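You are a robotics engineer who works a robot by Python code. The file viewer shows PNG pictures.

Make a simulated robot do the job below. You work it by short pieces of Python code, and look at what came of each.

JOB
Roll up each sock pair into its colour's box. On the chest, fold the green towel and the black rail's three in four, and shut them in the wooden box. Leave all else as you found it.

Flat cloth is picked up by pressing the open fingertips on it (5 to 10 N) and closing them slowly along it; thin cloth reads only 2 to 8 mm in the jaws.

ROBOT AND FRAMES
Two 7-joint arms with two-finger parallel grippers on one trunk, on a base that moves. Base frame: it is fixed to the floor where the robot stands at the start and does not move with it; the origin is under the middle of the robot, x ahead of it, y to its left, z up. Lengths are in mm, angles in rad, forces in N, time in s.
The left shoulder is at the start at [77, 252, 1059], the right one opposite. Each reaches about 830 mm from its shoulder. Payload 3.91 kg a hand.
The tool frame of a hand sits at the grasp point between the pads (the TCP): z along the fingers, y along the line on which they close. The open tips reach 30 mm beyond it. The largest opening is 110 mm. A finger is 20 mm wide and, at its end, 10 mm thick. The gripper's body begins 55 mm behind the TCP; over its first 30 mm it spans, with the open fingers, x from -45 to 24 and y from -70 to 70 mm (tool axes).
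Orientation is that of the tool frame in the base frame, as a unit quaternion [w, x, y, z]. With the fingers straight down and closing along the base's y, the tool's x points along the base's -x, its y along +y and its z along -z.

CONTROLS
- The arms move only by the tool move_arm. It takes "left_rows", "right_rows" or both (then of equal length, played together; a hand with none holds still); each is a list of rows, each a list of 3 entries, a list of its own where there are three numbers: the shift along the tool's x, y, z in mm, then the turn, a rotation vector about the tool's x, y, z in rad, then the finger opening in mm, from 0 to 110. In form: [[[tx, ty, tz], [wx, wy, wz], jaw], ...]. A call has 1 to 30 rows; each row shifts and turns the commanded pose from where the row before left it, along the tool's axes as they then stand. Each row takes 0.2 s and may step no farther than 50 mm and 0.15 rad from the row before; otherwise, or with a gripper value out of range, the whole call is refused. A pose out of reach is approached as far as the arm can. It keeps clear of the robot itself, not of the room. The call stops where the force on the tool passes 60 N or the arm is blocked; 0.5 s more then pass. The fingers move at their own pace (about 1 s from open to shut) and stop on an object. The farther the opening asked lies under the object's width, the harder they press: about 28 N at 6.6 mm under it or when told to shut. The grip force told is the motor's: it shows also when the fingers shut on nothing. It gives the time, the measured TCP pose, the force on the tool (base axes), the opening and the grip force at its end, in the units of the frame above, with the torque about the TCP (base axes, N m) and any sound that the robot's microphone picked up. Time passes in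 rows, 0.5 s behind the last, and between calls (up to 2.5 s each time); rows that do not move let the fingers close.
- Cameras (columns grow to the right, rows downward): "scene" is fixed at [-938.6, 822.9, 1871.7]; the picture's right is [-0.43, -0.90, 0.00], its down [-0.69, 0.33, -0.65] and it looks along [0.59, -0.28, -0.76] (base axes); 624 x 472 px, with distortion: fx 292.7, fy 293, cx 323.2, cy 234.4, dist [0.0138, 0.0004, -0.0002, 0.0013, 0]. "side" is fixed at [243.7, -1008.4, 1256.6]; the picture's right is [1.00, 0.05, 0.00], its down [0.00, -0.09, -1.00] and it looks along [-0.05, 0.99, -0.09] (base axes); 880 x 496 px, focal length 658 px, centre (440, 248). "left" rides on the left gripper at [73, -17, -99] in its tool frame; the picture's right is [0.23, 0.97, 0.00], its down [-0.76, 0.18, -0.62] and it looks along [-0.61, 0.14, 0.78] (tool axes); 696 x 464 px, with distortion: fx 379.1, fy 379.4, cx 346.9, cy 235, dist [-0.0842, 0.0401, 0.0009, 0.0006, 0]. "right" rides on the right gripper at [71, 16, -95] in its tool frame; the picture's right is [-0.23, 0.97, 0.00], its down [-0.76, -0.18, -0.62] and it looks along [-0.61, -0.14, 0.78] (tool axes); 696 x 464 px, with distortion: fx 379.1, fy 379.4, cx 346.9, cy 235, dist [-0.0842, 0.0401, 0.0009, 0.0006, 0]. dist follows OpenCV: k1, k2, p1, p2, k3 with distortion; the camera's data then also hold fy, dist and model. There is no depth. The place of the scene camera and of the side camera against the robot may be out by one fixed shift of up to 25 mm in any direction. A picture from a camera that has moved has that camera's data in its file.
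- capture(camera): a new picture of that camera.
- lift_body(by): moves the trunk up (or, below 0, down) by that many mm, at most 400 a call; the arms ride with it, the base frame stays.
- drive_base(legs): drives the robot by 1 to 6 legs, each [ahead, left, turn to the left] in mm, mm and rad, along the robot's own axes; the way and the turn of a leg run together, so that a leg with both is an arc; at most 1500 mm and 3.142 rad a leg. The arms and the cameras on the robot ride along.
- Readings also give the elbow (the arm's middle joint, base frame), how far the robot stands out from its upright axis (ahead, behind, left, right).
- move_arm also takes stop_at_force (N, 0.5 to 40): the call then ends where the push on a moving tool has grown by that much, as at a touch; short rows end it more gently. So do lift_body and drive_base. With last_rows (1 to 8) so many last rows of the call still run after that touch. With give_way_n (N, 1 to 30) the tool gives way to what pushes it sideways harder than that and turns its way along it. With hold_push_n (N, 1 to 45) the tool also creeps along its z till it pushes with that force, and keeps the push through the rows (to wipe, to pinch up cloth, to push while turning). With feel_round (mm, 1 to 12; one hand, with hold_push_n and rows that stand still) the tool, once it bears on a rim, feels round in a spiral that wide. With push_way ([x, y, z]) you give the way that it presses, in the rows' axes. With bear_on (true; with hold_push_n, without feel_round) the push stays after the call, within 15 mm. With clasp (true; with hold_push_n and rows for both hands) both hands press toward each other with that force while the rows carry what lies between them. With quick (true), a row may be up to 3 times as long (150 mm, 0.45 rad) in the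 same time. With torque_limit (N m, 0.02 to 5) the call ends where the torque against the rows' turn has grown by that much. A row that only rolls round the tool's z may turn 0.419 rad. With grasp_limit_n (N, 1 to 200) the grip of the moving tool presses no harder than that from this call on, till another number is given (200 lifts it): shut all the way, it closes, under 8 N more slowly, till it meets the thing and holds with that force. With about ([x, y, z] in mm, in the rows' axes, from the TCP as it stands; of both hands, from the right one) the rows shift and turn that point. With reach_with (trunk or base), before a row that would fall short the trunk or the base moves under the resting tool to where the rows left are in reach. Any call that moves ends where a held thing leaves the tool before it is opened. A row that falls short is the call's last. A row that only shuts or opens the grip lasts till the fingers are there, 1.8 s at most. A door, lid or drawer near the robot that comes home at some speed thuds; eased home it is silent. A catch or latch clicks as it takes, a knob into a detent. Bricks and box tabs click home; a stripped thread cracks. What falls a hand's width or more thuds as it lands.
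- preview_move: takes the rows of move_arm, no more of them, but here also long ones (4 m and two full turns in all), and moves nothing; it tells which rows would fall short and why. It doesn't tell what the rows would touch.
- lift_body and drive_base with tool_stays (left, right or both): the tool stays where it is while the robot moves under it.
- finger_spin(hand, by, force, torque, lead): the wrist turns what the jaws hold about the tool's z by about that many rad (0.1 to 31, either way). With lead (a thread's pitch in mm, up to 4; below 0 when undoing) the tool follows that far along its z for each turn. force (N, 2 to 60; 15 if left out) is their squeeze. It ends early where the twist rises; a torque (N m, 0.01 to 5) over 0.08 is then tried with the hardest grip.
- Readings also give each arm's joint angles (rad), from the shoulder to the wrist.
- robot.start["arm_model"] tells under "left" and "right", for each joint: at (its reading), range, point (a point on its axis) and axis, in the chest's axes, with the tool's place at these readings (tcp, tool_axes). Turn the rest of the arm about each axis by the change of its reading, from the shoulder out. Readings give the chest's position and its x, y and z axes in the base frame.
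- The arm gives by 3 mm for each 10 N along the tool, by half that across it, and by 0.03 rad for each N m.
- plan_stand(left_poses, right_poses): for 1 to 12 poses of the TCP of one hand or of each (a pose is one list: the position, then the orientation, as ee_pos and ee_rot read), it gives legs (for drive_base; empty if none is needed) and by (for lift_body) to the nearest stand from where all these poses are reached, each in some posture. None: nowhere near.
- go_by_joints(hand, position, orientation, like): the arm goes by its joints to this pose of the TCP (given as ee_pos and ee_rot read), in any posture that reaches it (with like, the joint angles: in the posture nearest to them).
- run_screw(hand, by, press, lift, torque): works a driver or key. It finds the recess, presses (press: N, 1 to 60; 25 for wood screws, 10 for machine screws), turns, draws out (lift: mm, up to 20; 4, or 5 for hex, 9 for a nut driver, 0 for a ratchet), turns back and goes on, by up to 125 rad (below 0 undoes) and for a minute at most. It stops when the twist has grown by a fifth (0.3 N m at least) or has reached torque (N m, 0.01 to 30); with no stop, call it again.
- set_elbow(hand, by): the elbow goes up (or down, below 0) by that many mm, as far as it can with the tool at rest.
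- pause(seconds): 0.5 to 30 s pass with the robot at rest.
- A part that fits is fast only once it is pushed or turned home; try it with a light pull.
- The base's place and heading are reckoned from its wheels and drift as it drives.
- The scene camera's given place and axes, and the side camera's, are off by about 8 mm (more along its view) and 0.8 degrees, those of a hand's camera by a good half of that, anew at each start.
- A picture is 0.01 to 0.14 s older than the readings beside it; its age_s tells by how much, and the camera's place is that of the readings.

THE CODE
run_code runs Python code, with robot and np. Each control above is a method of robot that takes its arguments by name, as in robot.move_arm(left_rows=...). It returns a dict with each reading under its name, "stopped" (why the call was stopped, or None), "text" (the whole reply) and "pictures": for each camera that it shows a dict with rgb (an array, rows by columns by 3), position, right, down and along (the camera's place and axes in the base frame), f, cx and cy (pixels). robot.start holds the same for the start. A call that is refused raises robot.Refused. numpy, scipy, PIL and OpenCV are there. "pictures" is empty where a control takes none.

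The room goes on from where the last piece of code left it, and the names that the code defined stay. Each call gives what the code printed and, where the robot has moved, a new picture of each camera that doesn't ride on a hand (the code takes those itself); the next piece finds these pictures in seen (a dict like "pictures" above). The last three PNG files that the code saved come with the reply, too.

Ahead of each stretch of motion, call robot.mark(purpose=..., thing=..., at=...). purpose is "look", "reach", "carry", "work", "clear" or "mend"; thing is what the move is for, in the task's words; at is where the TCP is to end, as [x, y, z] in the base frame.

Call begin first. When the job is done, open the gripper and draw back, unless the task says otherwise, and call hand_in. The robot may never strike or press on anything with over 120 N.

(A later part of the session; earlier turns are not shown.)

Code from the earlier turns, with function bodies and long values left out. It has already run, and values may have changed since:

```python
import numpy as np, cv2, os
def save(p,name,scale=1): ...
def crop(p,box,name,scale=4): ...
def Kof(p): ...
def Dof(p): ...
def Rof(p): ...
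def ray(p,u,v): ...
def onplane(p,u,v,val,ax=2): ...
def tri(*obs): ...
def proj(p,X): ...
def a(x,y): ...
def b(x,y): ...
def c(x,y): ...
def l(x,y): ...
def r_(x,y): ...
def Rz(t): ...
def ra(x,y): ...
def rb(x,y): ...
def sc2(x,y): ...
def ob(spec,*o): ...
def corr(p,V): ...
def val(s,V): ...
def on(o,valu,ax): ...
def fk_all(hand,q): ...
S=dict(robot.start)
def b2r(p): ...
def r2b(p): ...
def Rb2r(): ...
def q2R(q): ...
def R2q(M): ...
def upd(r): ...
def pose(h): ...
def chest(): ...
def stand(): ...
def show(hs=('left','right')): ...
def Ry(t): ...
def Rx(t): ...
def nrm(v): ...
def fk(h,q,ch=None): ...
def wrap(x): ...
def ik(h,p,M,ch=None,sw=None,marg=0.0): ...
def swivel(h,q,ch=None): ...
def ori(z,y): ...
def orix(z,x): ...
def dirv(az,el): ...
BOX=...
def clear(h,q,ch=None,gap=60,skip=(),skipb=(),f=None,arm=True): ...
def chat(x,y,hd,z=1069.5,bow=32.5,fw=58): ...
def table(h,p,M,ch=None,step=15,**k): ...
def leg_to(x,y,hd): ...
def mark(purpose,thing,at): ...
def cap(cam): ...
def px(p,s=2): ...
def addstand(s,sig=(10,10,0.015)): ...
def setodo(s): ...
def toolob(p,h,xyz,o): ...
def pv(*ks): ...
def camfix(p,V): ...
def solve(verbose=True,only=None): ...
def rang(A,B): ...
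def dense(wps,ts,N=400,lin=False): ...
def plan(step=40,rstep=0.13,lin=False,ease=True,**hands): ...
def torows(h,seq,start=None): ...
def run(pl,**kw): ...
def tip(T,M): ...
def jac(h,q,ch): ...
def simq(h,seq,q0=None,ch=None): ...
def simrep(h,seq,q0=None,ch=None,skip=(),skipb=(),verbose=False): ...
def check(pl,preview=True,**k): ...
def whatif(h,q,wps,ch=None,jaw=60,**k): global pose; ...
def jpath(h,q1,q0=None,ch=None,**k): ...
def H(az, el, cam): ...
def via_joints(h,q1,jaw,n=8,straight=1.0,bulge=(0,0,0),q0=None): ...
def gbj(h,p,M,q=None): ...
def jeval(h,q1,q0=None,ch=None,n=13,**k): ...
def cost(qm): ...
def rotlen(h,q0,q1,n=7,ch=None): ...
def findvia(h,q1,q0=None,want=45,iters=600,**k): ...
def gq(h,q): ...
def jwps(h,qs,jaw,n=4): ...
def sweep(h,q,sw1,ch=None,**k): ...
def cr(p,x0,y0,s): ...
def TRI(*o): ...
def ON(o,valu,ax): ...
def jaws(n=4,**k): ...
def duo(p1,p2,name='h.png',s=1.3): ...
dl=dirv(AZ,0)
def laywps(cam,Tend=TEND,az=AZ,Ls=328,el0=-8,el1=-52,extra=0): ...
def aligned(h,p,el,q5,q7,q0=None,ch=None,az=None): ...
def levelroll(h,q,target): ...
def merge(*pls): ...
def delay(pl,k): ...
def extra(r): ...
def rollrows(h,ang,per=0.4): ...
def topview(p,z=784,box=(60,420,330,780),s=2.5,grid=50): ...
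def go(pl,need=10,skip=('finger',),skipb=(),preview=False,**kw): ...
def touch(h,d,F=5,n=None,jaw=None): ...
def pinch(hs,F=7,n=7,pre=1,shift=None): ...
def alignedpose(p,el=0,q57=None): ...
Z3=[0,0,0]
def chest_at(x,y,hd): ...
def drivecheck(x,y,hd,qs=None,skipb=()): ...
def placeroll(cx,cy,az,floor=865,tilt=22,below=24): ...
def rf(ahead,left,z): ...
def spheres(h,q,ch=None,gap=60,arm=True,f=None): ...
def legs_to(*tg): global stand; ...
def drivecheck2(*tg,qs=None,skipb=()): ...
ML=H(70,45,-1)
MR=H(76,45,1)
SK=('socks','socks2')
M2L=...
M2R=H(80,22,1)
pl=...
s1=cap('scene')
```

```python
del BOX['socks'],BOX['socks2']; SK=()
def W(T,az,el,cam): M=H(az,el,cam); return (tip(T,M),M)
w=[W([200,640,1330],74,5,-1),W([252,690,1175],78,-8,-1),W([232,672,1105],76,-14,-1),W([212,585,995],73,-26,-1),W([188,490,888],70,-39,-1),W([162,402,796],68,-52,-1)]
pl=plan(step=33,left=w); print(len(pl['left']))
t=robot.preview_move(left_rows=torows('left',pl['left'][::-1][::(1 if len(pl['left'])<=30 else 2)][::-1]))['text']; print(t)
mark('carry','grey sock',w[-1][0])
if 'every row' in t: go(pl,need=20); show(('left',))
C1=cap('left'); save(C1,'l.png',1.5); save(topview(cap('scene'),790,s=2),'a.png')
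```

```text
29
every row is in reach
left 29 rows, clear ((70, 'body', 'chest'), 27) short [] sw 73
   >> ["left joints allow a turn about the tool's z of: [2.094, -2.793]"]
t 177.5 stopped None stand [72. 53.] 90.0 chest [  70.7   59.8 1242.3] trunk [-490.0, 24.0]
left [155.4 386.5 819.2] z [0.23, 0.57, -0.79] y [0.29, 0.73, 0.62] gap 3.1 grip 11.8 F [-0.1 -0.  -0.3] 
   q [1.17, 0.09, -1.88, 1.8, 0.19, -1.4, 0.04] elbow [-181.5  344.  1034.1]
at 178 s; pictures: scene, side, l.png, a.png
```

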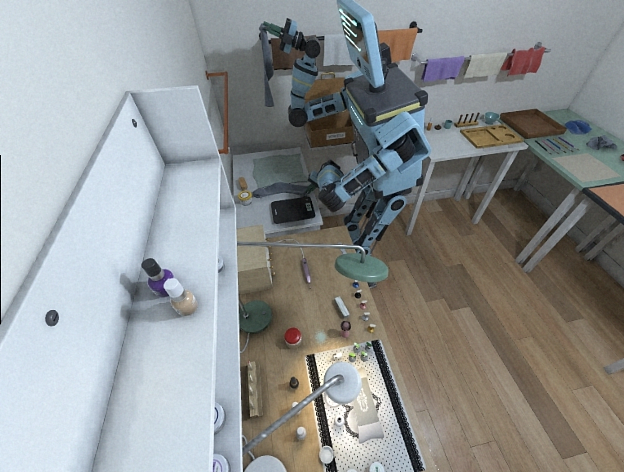

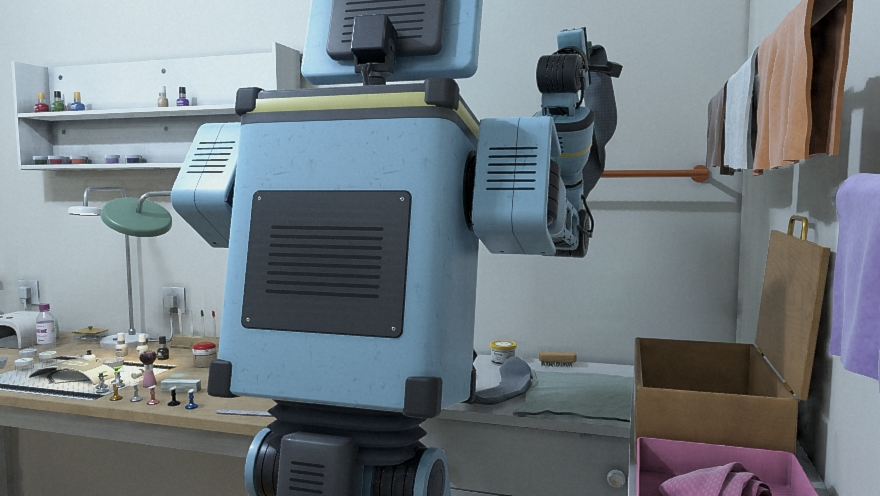

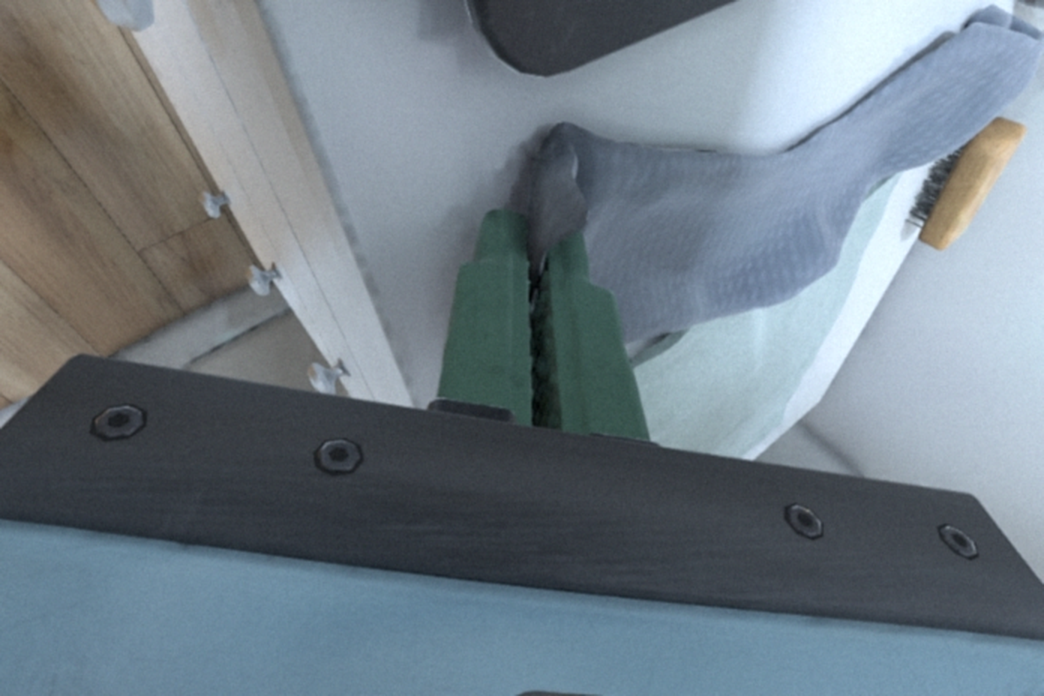

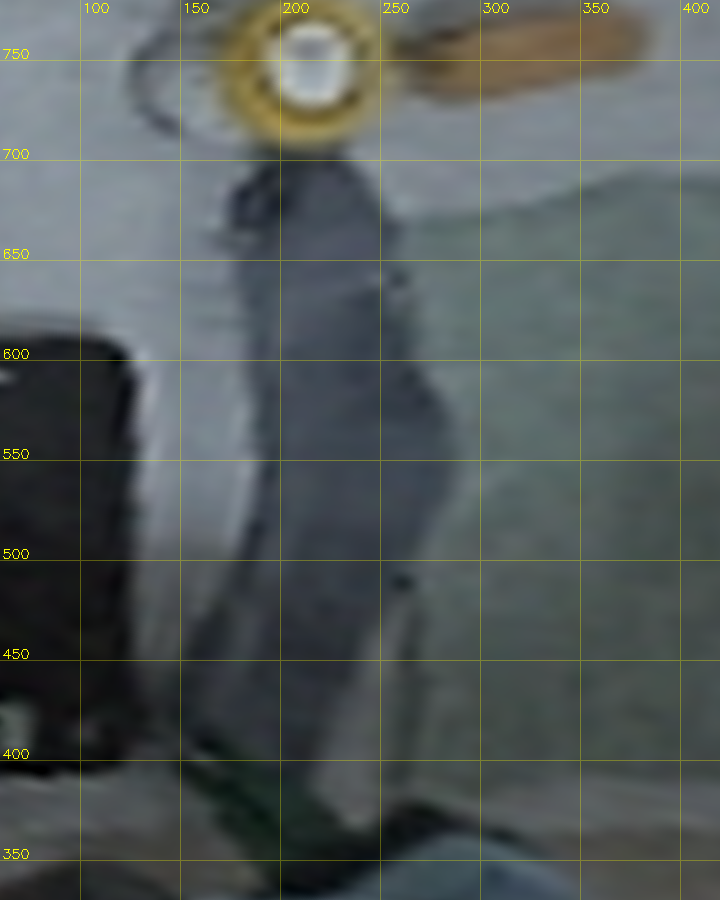

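```python
pL,MLc=pose('left'); p1=pL-dl*45+[0,0,45]
qW0=aligned('left',np.array([-35,545,1120.]),0,0.3,0.6); fW=fk('left',qW0)
plL=plan(step=40,rstep=0.148,left=[(pL-dl*6+[0,0,7],MLc,22),(pL-dl*28+[0,0,18],MLc,38),(p1,MLc,50),(fW['p'],fW['M'],60)])
plL['left']=[(pL-dl*4+[0,0,6],MLc,20)]+plL['left']
plR=plan(step=32,right=[W([255,690,1185],68,-8,1)]); pl=merge(plL,delay(plR,3))
qe=simq('right',pl['right'])[-1][0]; qq=sweep('right',qe,108)
wr=[W([228,665,1108],76,-14,1),W([210,583,998],74,-26,1),W([188,490,892],70,-39,1),W([163,403,800],68,-52,1)]
whatif('right',qq,wr,skip=('finger',))
mark('clear','grey sock',fW['p'])
go(pl,need=20,grasp_limit_n=200); show()
q=np.array(S['right_joint angles']); qq=sweep('right',q,108); dz=fk('right',qq)['E'][2]-fk('right',q)['E'][2]; whatif('right',qq,wr,skip=('finger',))
save(topview(cap('scene'),790,s=2),'a.png')
```

```text
sweep 1 -> 108 ((44, 'finger', 'orail'), 1) [2.03, 0.48, -1.92, 1.84, 0.31, -1.64, 0.3] dz 308
right rows 13 short [] maxjump 0.07 jmargin 0.19 minclear ((67, 'body', 'scale'), 12) q_end [1.31, 0.29, -2.03, 2.02, 0.39, -1.77, 0.77] sw 85
left 17 rows, clear ((43, 'upper', 'lamp'), 12) short [] sw 80
right 17 rows, clear ((92, 'body', 'orail'), 16) short [] sw 1
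   >> ["left joints allow a turn about the tool's z of: [6.283, -4.887]", "right joints allow a turn about the tool's z of: [0.175, -3.84]"]
t 181.4 stopped None stand [72. 53.] 90.0 chest [  70.6   59.7 1242.3] trunk [-490.0, 24.0]
left [ -33.5  546.4 1120.5] z [0.85, 0.53, -0.0] y [-0.5, 0.81, 0.31] gap 60.1 grip 0.1 F [ 0.2 -0.4 -0.4] 
   q [1.22, 0.98, -1.25, 2.05, 0.27, -0.0, 0.64] elbow [-440.9  260.9 1131.8]
right [ 242.1  661.7 1188.6] z [0.37, 0.92, -0.14] y [-0.05, -0.13, -0.99] gap 3.1 grip 28.2 F [0.2 0.2 0.6] 
   q [0.85, -0.19, -0.3, 1.84, -0.78, -1.25, -1.11] elbow [249.3 291.1 990.1]
  sweep 1 -> 108 ((45, 'finger', 'orail'), 1) [2.03, 0.47, -1.92, 1.84, 0.31, -1.65, 0.3] dz 308
right rows 13 short [] maxjump 0.07 jmargin 0.19 minclear ((67, 'body', 'scale'), 12) q_end [1.31, 0.29, -2.03, 2.02, 0.39, -1.77, 0.77] sw 85
at 182 s; pictures: scene, side, a.png
```

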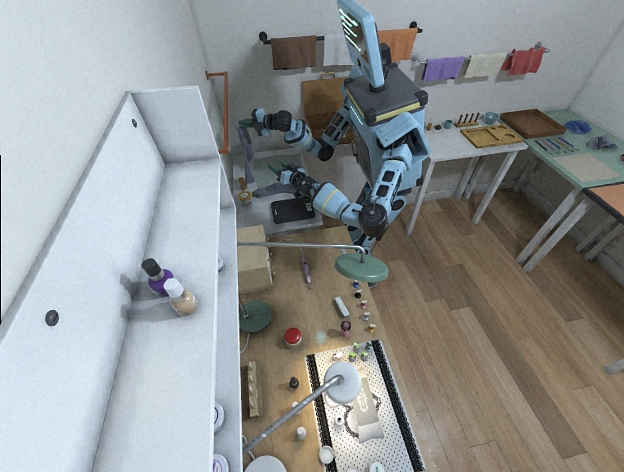

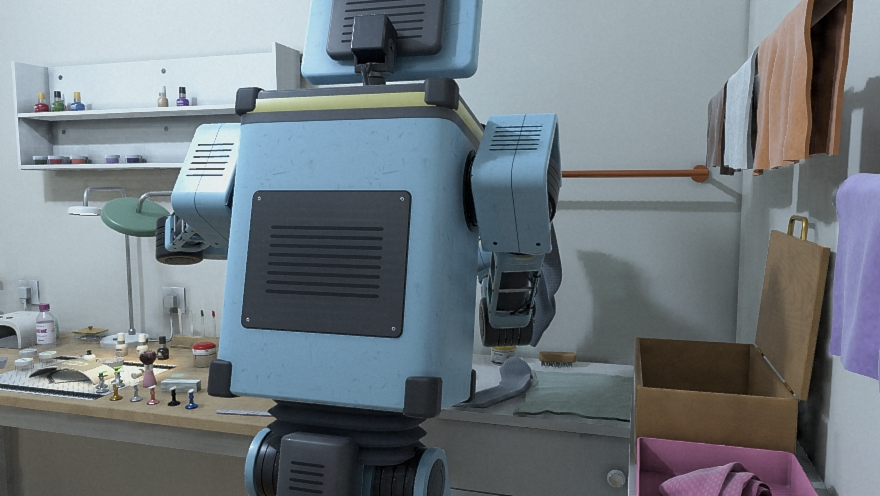

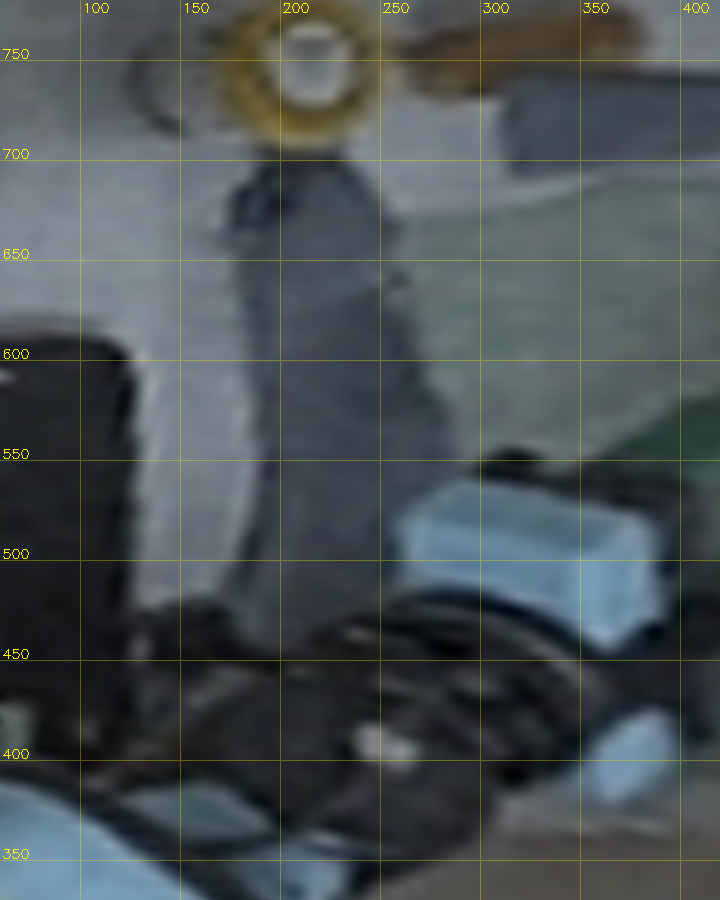

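```python
mark('carry','grey sock',wr[-1][0])
extra(upd(robot.set_elbow(hand='right',by=float(dz)))); print(swivel('right',S['right_joint angles']))
plR=plan(step=31,right=wr); simrep('right',plR['right'],skip=('finger',)); n=len(plR['right'])
Mx=pose('left')[1]; up=Mx.T@[0,0,1.]; ang=np.arctan2(up[1],up[0]); ang=ang if ang<0 else ang-2*np.pi; print(ang,n)
r=extra(upd(robot.move_arm(left_rows=[[Z3,[0,0,float(ang/n)],60.]]*n,right_rows=torows('right',plR['right'])))); show()
C1=cap('right'); save(C1,'r.png',1.5); save(topview(C1,788,box=(80,300,340,560),s=3,grid=20),'a.png')
```

```text
106.33793974469769
right rows 17 short [] maxjump 0.05 jmargin 0.18 minclear ((67, 'body', 'scale'), 16) q_end [1.29, 0.3, -2.01, 2.02, 0.38, -1.78, 0.75] sw 83
-3.457800364220101 17
   >> ["left joints allow a turn about the tool's z of: [6.283, -1.396]", "right joints allow a turn about the tool's z of: [3.491, -4.363]"]
t 189.3 stopped None stand [72. 53.] 90.0 chest [  70.7   59.8 1242.3] trunk [-490.0, 24.0]
left [ -33.4  546.2 1120.3] z [0.85, 0.52, -0.01] y [0.52, -0.85, 0.0] gap 60.1 grip 0.1 F [ 0.  -0.2 -0.5] 
   q [1.22, 0.98, -1.24, 2.04, 2.04, -0.01, 2.32] elbow [-440.9  260.9 1131. ]
right [155.9 385.9 822.8] z [0.24, 0.57, -0.79] y [-0.3, -0.73, -0.62] gap 2.7 grip 28.4 F [0.2 0.4 0.6] 
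   q [1.28, 0.3, -2.0, 2.01, 0.37, -1.79, 0.75] elbow [ 393.6  357.4 1067.1]
at 189 s; pictures: scene, side, r.png, a.png
```

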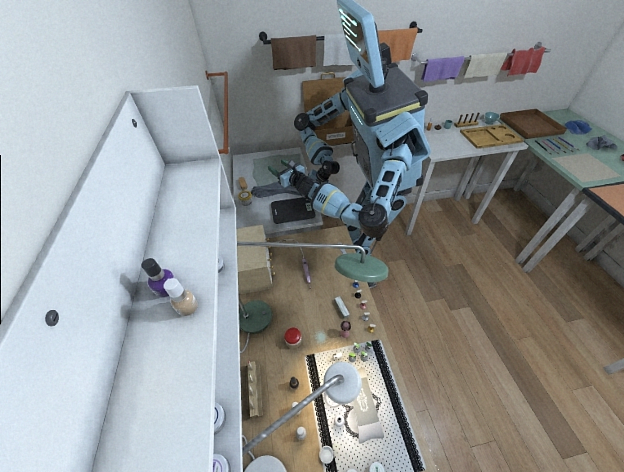

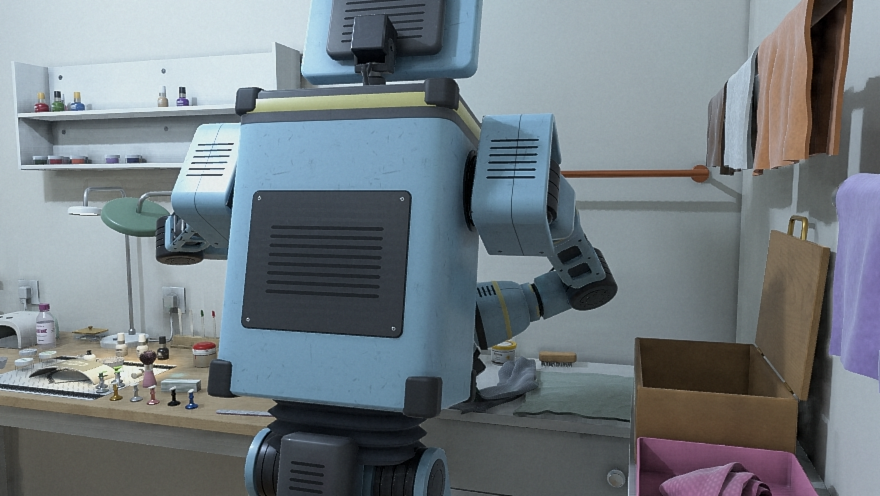

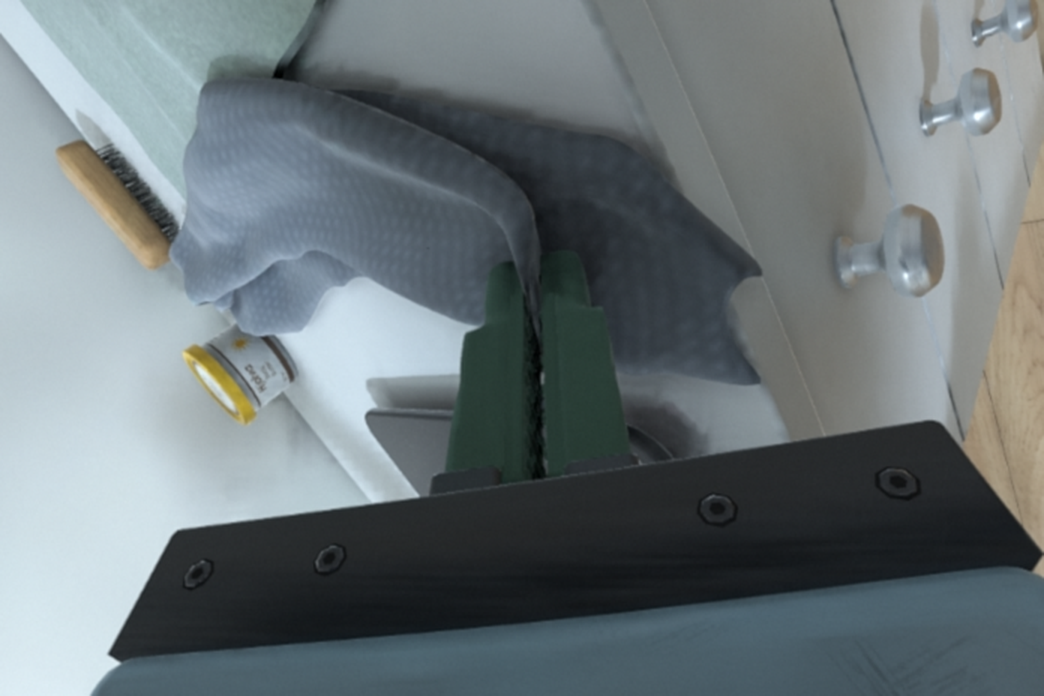

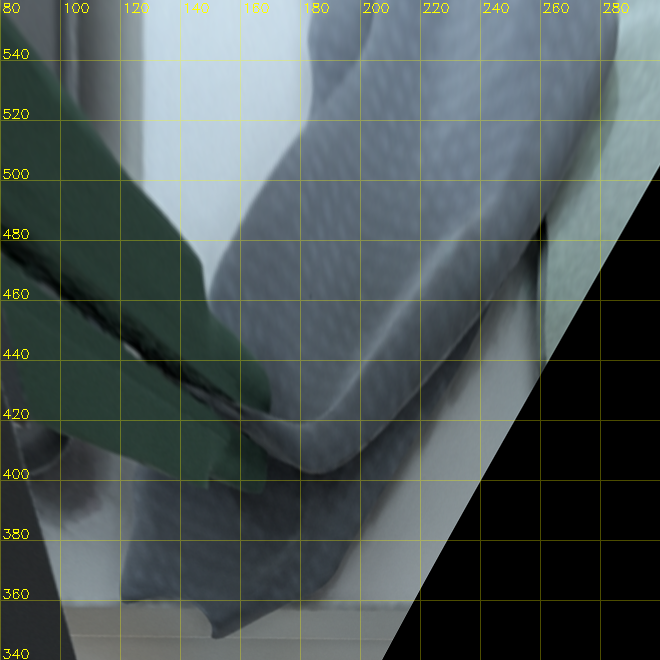

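```python
show(['left','right'])
print(BOX)
print(stand())
```

```text
t 189.3 stopped None stand [72. 53.] 90.0 chest [  70.7   59.8 1242.3] trunk [-490.0, 24.0]
left [ -33.4  546.2 1120.3] z [0.85, 0.52, -0.01] y [0.52, -0.85, 0.0] gap 60.1 grip 0.1 F [ 0.  -0.2 -0.5] 
   q [1.22, 0.98, -1.24, 2.04, 2.04, -0.01, 2.32] elbow [-440.9  260.9 1131. ]
right [155.9 385.9 822.8] z [0.24, 0.57, -0.79] y [-0.3, -0.73, -0.62] gap 2.7 grip 28.4 F [0.2 0.4 0.6] 
   q [1.28, 0.3, -2.0, 2.01, 0.37, -1.79, 0.75] elbow [ 393.6  357.4 1067.1]
{'chest': [-81, 636, 369, 806, 0, 780], 'knobs': [60, 490, 340, 400, 300, 700], 'scale': [-60, 112, 392, 614, 780, 800], 'jar': [120, 195, 704, 778, 780, 835], 'brush': [243, 352, 728, 768, 780, 816], 'wallY': [-2000, 900, 830, 1000, 0, 2500], 'wallX': [730, 900, -2000, 1000, 0, 2500], 'shelf': [478, 730, -396, 324, 840, 865], 'wbF': [485, 497, 9, 318, 865, 968], 'wbB': [673, 685, 9, 318, 865, 968], 'wbL': [485, 685, 306, 318, 865, 968], 'wbR': [485, 685, 9, 21, 865, 968], 'lid': [685, 720, 9, 318, 968, 1210], 'sb': [490, 680, -396, -14, 865, 905], 'orail': [-125, 640, 724, 742, 1260, 1280], 'brail': [620, 640, -340, 517, 1388, 1410], 'btow': [610, 650, -310, 480, 1262, 1412], 'ntab': [-1800, -130, 253, 830, 0, 790], 'lamp': [-720, -550, 280, 760, 1130, 1240], 'wshelf': [-1300, -460, 696, 830, 1290, 1625], 'wtab': [230, 730, -1600, -410, 0, 790], 'drawers': [-345, -160, 635, 800, 750, 922]}
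(np.float64(72.2016222367597), np.float64(52.82265001275724), np.float64(1.570042753613699))
at 189 s; pictures: none, as the robot has not moved
```

```python
pR,MRc=pose('right')
Mp=orix([0,0,-1],dirv(-28,0)); dl=dirv(68,0)
pl=plan(step=25,right=[(pR-dl*9,MRc,0),(pR-dl*15+[0,0,7],MRc,22),(pR-dl*36+[0,0,17],MRc,38),(pR-dl*42+[0,0,40],H(66,-62,1),55),([175,412,862],Mp,78)])
check(pl,preview=False,skip=('finger',))
pr=cap('right'); pl_=cap('left')
save(topview(pr,z=787,box=(80,300,320,600),s=3),'a.png'); duo(pl_,pr,'b.png',1.2)
```

```text
right rows 9 short [] maxjump 0.13 jmargin 0.1 minclear ((59, 'upper', 'wbF'), 5) q_end [1.3, 0.55, -1.59, 1.95, 1.08, -1.47, 0.35] sw 80
at 189 s; pictures: a.png, b.png
```

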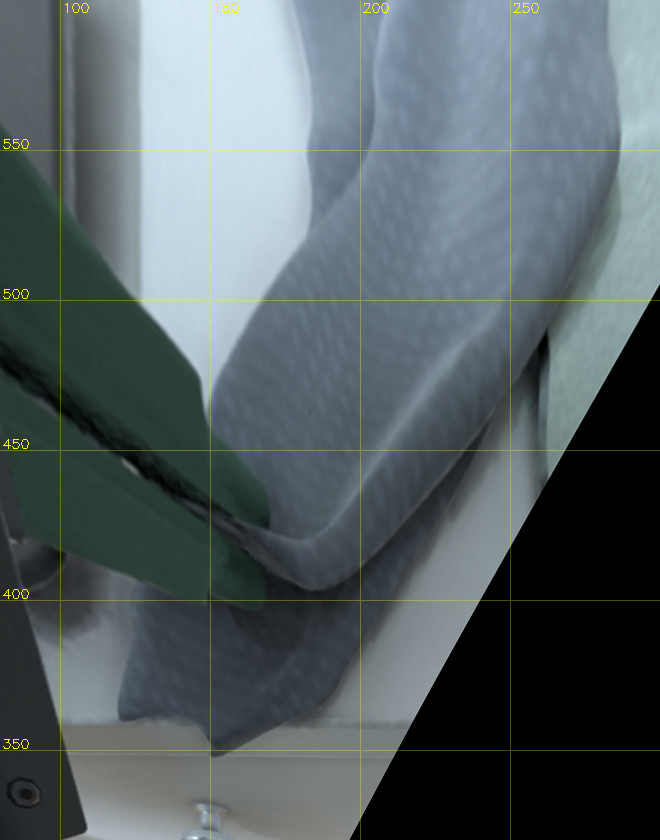

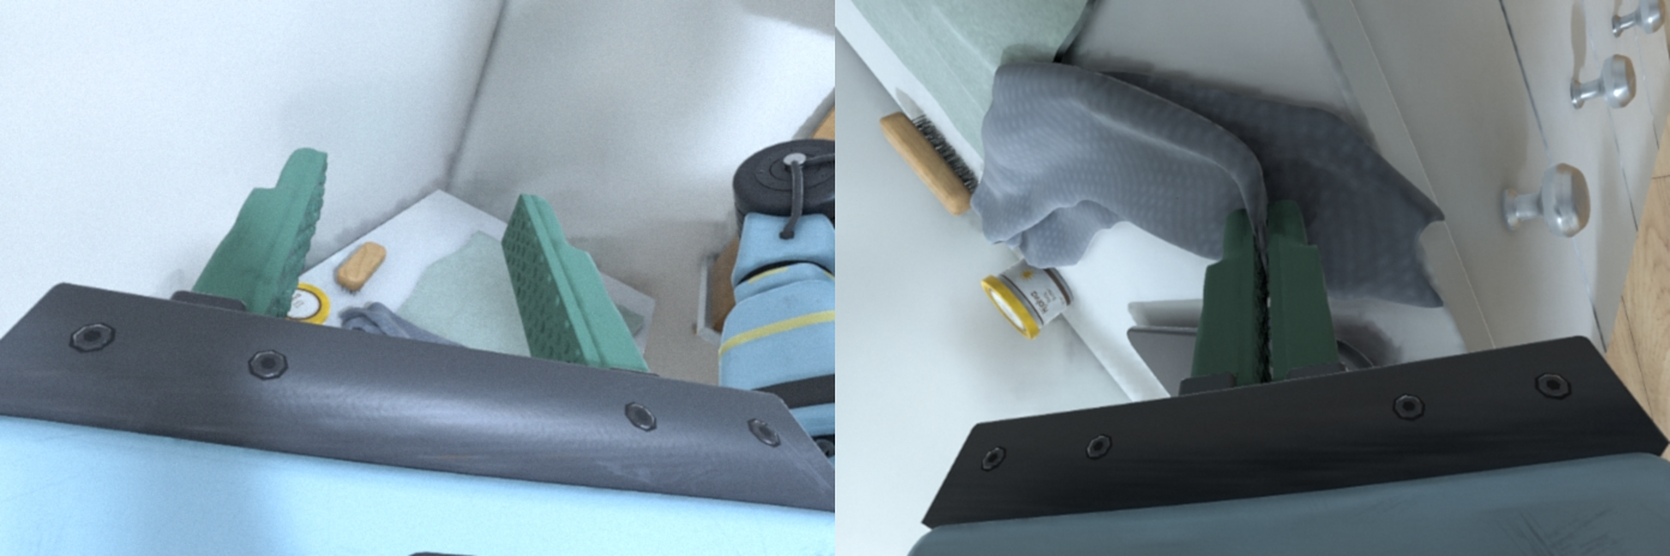

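```python
mark('clear','grey sock',[175,412,862])
r=go(pl)
show(['right'])
pr=cap('right')
save(topview(pr,z=788,box=(80,300,340,760),s=2.2),'a.png'); save(pr,'b.png',1.4)
```

```text
right 9 rows, clear ((59, 'upper', 'wbF'), 5) short [] sw 80
   >> ["right joints allow a turn about the tool's z of: [3.142, -3.491]"]
t 191.9 stopped None stand [72. 53.] 90.0 chest [  70.6   59.7 1242.3] trunk [-490.0, 24.0]
right [175.4 413.2 862.5] z [0.0, -0.0, -1.0] y [-0.47, -0.88, -0.0] gap 78.8 grip 0.1 F [ 0.7 -0.2  0.2] 
   q [1.3, 0.56, -1.58, 1.95, 1.08, -1.48, 0.34] elbow [ 471.6  341.4 1095. ]
at 192 s; pictures: scene, side, a.png, b.png
```

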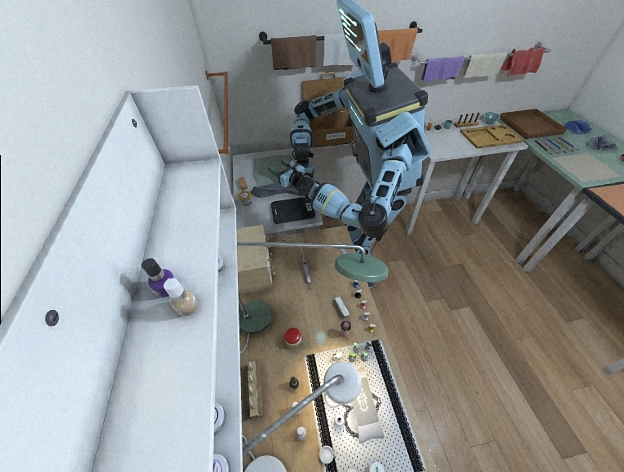

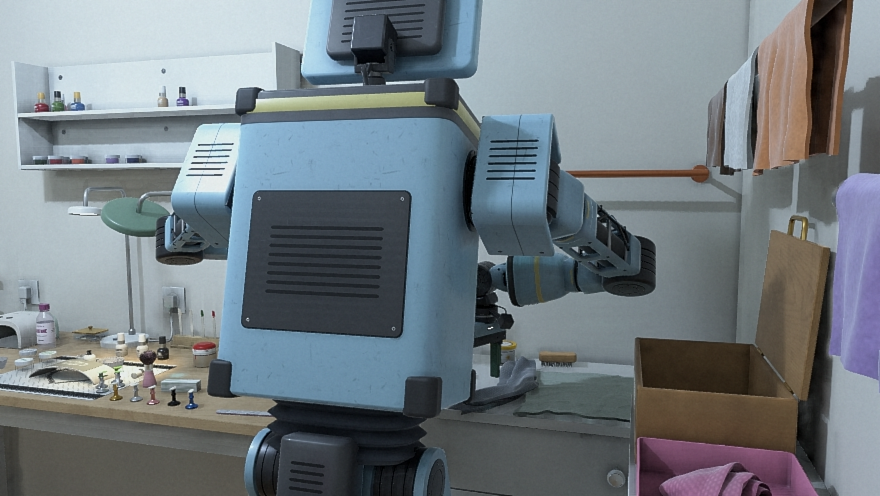

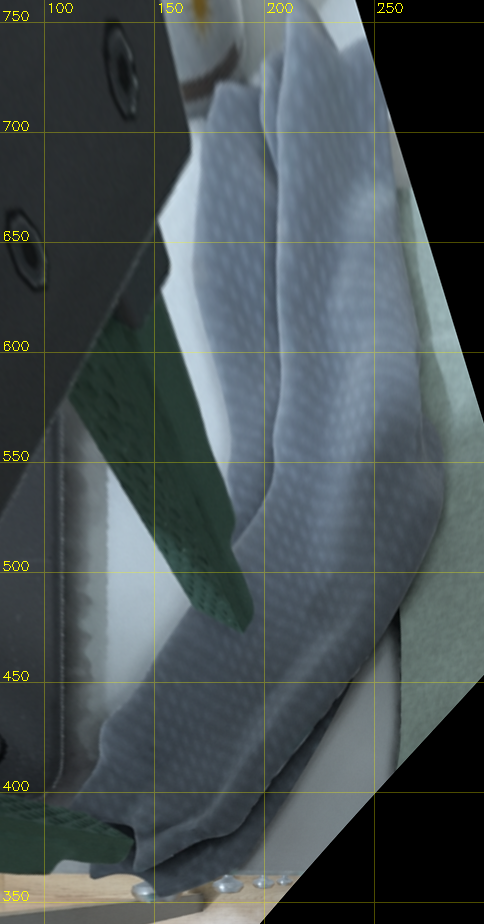

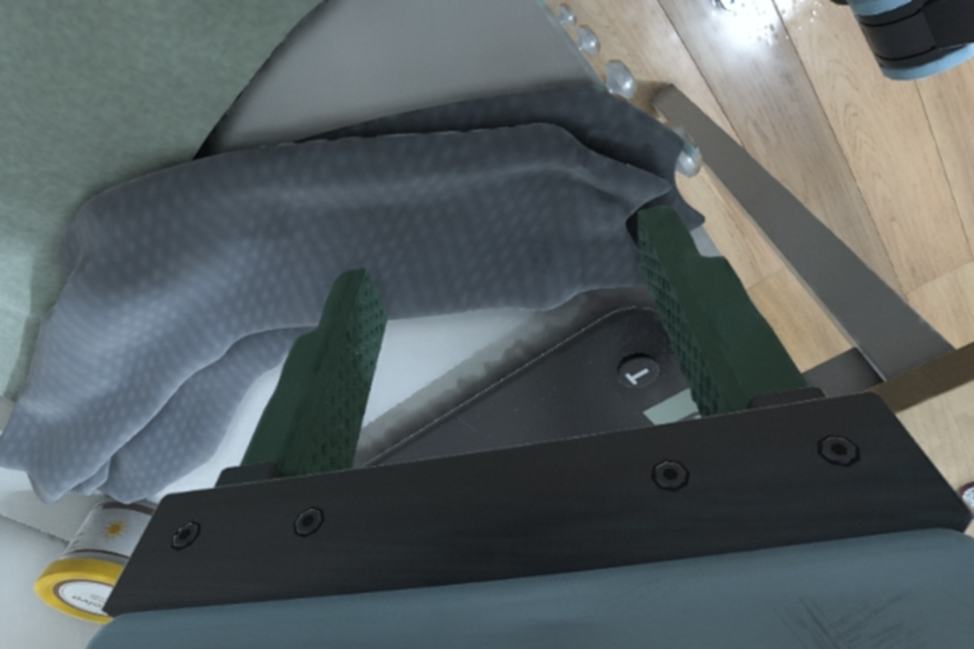

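```python
mark('reach','grey sock pair',[177,419,817])
Mp=orix([0,0,-1],dirv(-30,0))
go(plan(step=15,right=[([177,419,836],Mp,76)]))
r=touch('right',[0,0,-26],F=4); show(['right'])
if r['stopped']:
    r=pinch(['right'],shift={'right':dirv(60,0)*4}); show(['right'])
pr=cap('right'); save(pr,'b.png',1.4)
```

```text
right 2 rows, clear ((53, 'upper', 'wbL'), 1) short [] sw 79
   >> ["right joints allow a turn about the tool's z of: [3.316, -3.491]"]
   >> ["right joints allow a turn about the tool's z of: [3.665, -3.491]", "stopped in row 7 (right hand): the force on the tool changed by as much as was asked; the commanded pose now lies on the row's line, as far along as the tool got"]
t 194.9 stopped stopped in row 7 (right hand): the force on the tool changed by as much as was asked; the commanded pose now lies on the row's line, as far along as the tool got stand [72. 53.] 90.0 chest [  70.5   59.4 1242.4] trunk [-491.0, 24.0]
right [176.8 418.3 817.5] z [0.0, -0.0, -1.0] y [-0.5, -0.87, 0.0] gap 75.7 grip 0.5 F [0.7 0.1 2.6] 
   q [1.24, 0.53, -1.62, 1.84, 1.02, -1.4, 0.32] elbow [ 464.9  335.  1078. ]
   >> ["right joints allow a turn about the tool's z of: [3.665, -3.491]"]
t 198.0 stopped None stand [72. 53.] 90.0 chest [  70.4   59.4 1242.4] trunk [-491.0, 24.0]
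right [178.5 421.4 816.9] z [-0.0, 0.0, -1.0] y [-0.5, -0.87, -0.0] gap 7.0 grip 18.9 F [0.2 0.  5.1] 
   q [1.24, 0.54, -1.62, 1.84, 1.01, -1.39, 0.32] elbow [ 467.3  334.6 1078. ]
at 198 s; pictures: scene, side, b.png
```

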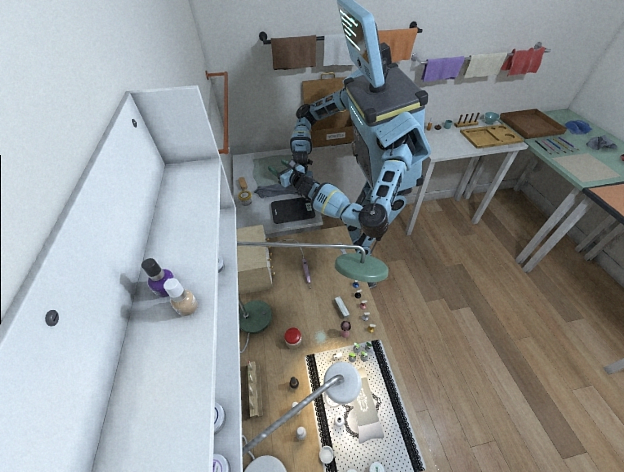

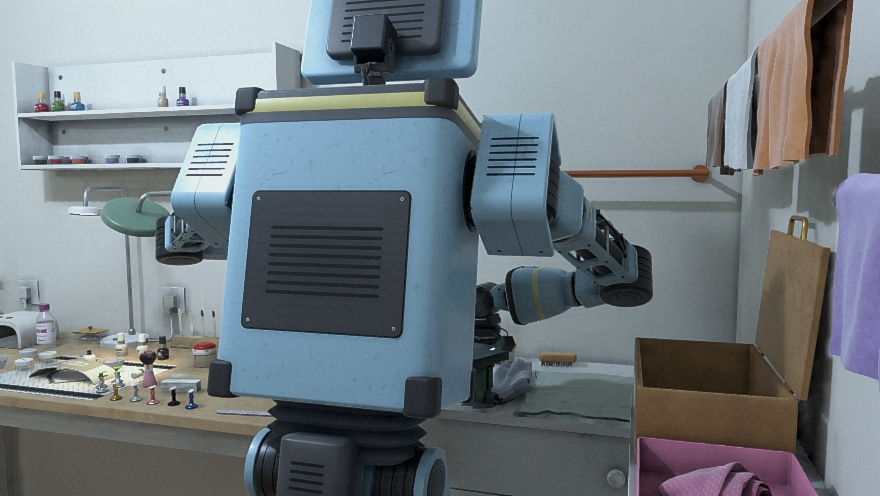

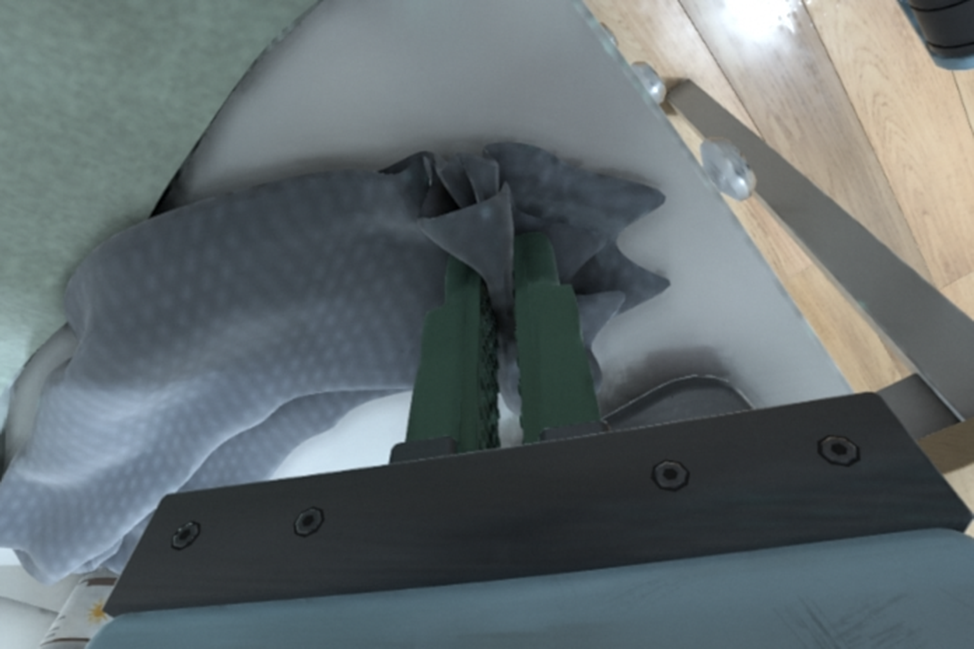

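```python
pa,Ma=alignedpose([141,446,1097]); azg=np.degrees(np.arctan2(Ma[1,2],Ma[0,2])); print(azg)
Mh=orix([0,0,-1],dirv(azg,0))
plR=plan(step=30,right=[([182,435,880],orix([0,0,-1],dirv(-27,0)),0),([190,470,1000],orix([0,0,-1],dirv(-12,0)),0),([165,449,1150],Mh,0)])
plL=plan(step=20,left=[(*alignedpose([-5,493,1110]),80),(*alignedpose([30,435,1100]),80)])
pl=merge(plR,delay(plL,4)); check(pl,preview=False,skip=('finger',))
```

```text
9.093913573189273
right rows 13 short [] maxjump 0.07 jmargin 0.16 minclear ((54, 'upper', 'wbF'), 0) q_end [1.81, 0.49, -1.28, 1.93, 1.69, -1.85, -0.27] sw 80
left rows 13 short [] maxjump 0.04 jmargin 0.26 minclear ((44, 'upper', 'lamp'), 0) q_end [1.15, 0.95, -1.33, 2.25, 1.98, -0.0, 2.26] sw 79
at 198 s; pictures: none, as the robot has not moved
```

```python
mark('carry','grey sock pair',[165,449,1150])
r=go(pl); show()
pr=cap('right'); pl_=cap('left'); duo(pl_,pr,'b.png',1.2)
```

```text
right 13 rows, clear ((54, 'upper', 'wbF'), 0) short [] sw 80
left 13 rows, clear ((44, 'upper', 'lamp'), 0) short [] sw 79
   >> ["left joints allow a turn about the tool's z of: [6.283, -1.571]", "right joints allow a turn about the tool's z of: [3.316, -2.618]"]
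   off right [-1.  1. -3.] 0.007
t 201.1 stopped None stand [72. 53.] 90.0 chest [  70.6   60.2 1241.7] trunk [-491.0, 24.0]
left [  29.7  434.4 1099.5] z [0.95, 0.31, 0.0] y [0.31, -0.95, -0.0] gap 80.0 grip 0.1 F [ 0.1 -0.4 -0.5] 
   q [1.15, 0.95, -1.33, 2.26, 1.97, 0.0, 2.27] elbow [-436.   256.7 1112.8]
right [ 164.  450. 1147.] z [0.01, 0.0, -1.0] y [0.16, -0.99, -0.0] gap 7.0 grip 18.4 F [ 0.6  0.3 -0.1] 
   q [1.92, 0.51, -1.4, 1.93, 1.75, -1.75, -0.29] elbow [ 459.1  381.7 1278.9]
at 202 s; pictures: scene, side, b.png
```

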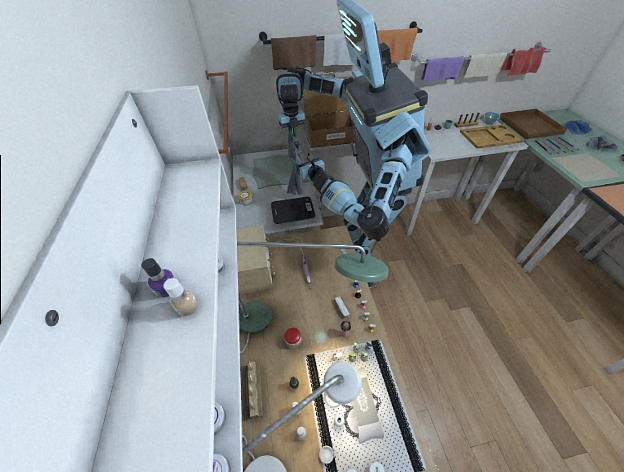

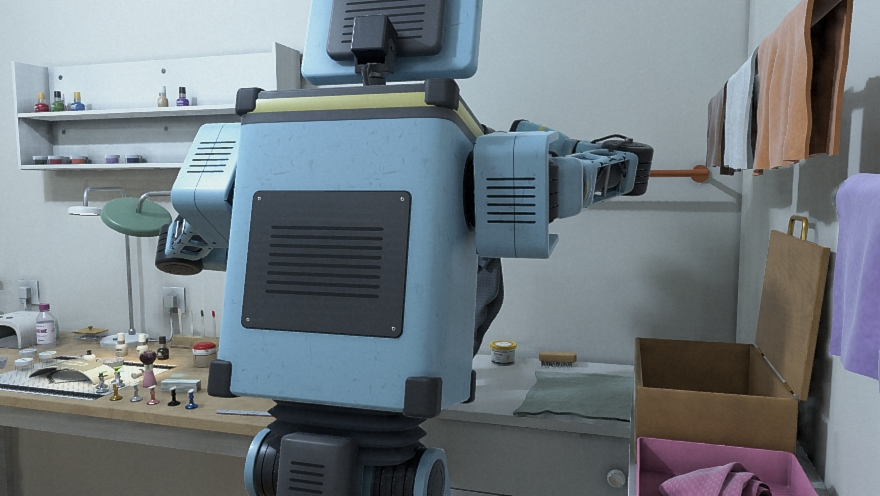

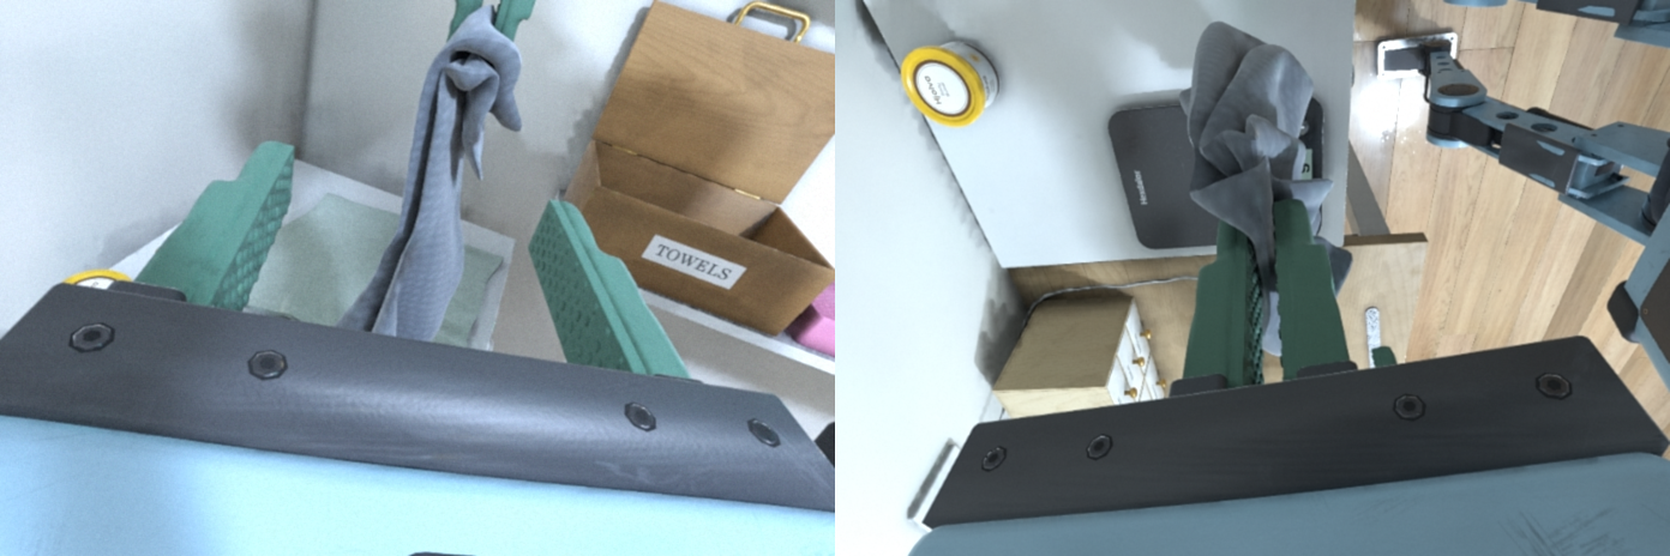

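```python
pR,_=pose('right')
tgt=pR+[-24,-3,-52]
mark('reach','grey sock pair',tgt)
pl=plan(step=22,left=[(*alignedpose([85,tgt[1]-7,tgt[2]+1]),80),(*alignedpose(tgt),80)])
r=go(pl); show()
pr=cap('right'); pl_=cap('left'); duo(pl_,pr,'b.png',1.2)
```

```text
left 6 rows, clear ((59, 'upper', 'lamp'), 0) short [] sw 78
   >> ["left joints allow a turn about the tool's z of: [6.283, -1.571]"]
t 203.6 stopped None stand [72. 53.] 90.0 chest [  70.6   60.2 1241.7] trunk [-491.0, 24.0]
left [ 140.3  447.2 1095.2] z [0.99, 0.16, -0.0] y [0.16, -0.99, 0.0] gap 80.0 grip 0.2 F [ 0.1 -0.2 -0.3] 
   q [1.34, 0.61, -1.5, 2.03, 2.0, 0.01, 2.3] elbow [-345.6  340.9 1110.1]
right [ 164.2  450.1 1146.9] z [0.01, 0.0, -1.0] y [0.16, -0.99, -0.0] gap 7.0 grip 18.6 F [0.8 0.3 0.1] 
   q [1.92, 0.51, -1.4, 1.93, 1.75, -1.75, -0.28] elbow [ 459.1  381.7 1278.9]
at 204 s; pictures: scene, side, b.png
```

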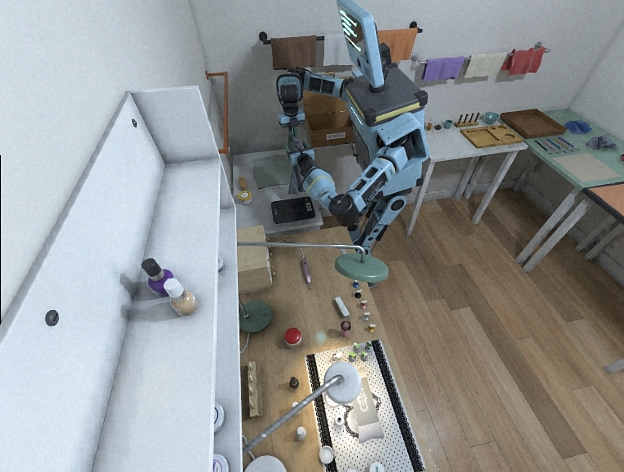

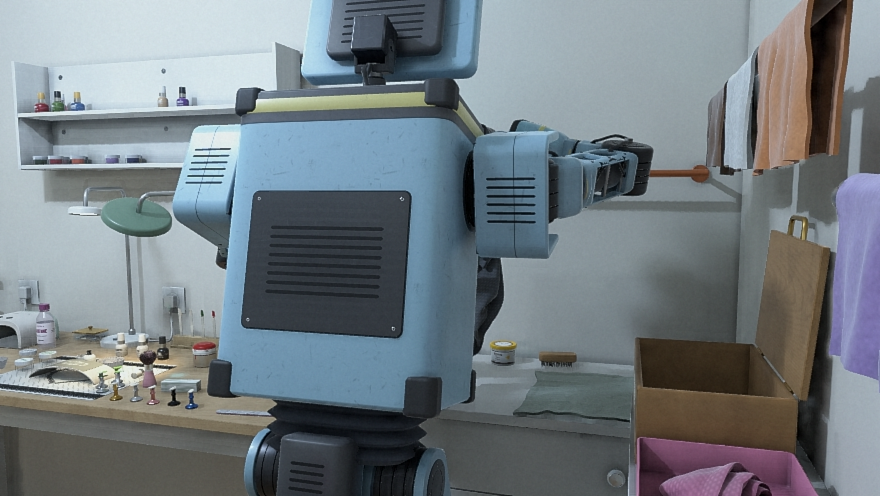

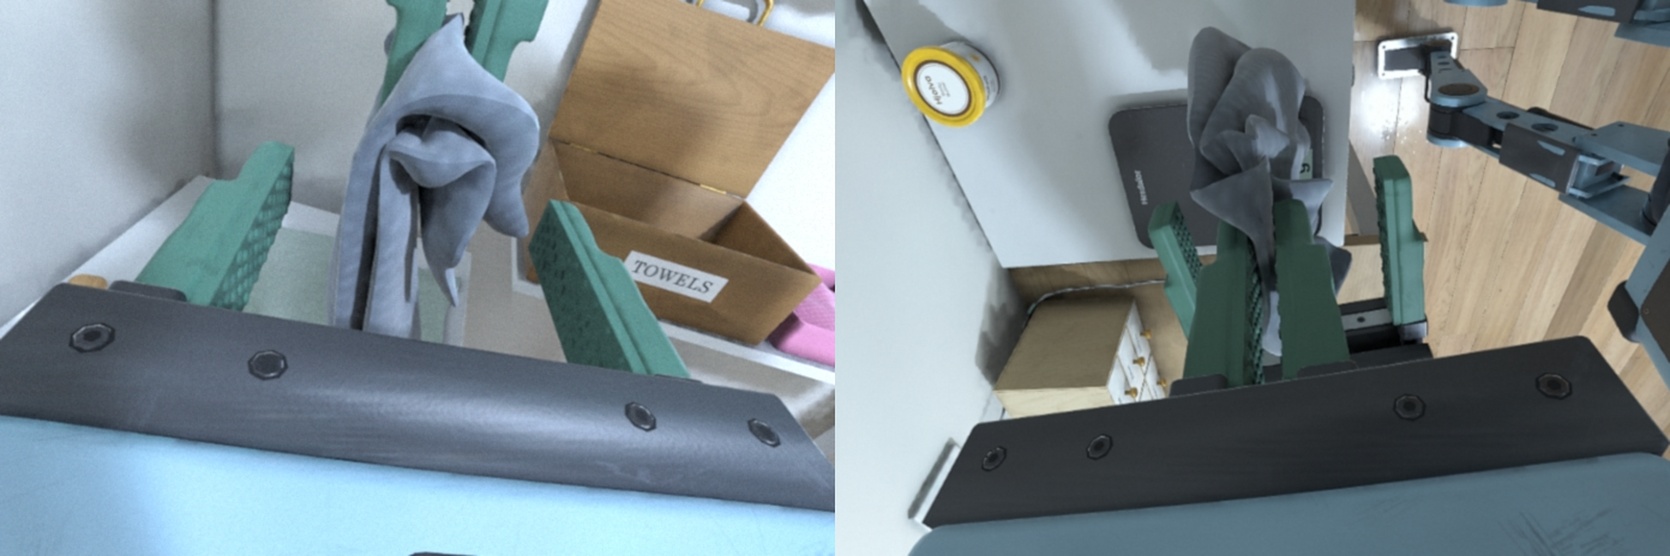

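```python
r=jaws(n=1,left=0); show(['left'])
assert S['left_finger_gap']>4
pR,MR=pose('right')
mark('clear','grey sock pair',[235,461,1192])
pl=plan(step=25,right=[(pR+[0,0,3],MR,30),(pR+[15,3,28],MR,70),([235,461,1192],MR,110)])
r=go(pl); show()
pr=cap('right'); pl_=cap('left'); duo(pl_,pr,'b.png',1.2)
```

```text
t 205.0 stopped None stand [72. 53.] 90.0 chest [  70.7   60.3 1241.7] trunk [-491.0, 24.0]
left [ 140.5  448.1 1095. ] z [0.99, 0.16, -0.0] y [0.16, -0.99, 0.0] gap 6.2 grip 27.8 F [ 0.2  1.4 -0.4] 
   q [1.32, 0.6, -1.48, 2.02, 1.99, -0.01, 2.29] elbow [-345.2  339.  1106. ]
right 7 rows, clear ((35, 'upper', 'btow'), 6) short [] sw 84
   >> ["right joints allow a turn about the tool's z of: [3.84, -2.443]"]
t 207.4 stopped None stand [72. 53.] 90.0 chest [  70.8   59.8 1242.2] trunk [-491.0, 24.0]
left [ 140.6  447.6 1095. ] z [0.99, 0.16, -0.0] y [0.16, -0.99, -0.0] gap 6.2 grip 28.1 F [ 0.1 -0.2 -0.3] 
   q [1.31, 0.6, -1.47, 2.02, 1.99, -0.02, 2.29] elbow [-345.   338.1 1104.9]
right [ 235.9  461.8 1192.1] z [0.0, -0.0, -1.0] y [0.16, -0.99, 0.0] gap 110.0 grip 0.1 F [0.5 0.1 0.4] 
   q [2.02, 0.69, -1.4, 1.91, 1.85, -1.81, -0.46] elbow [ 510.5  346.7 1303.9]
at 207 s; pictures: scene, side, b.png
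```

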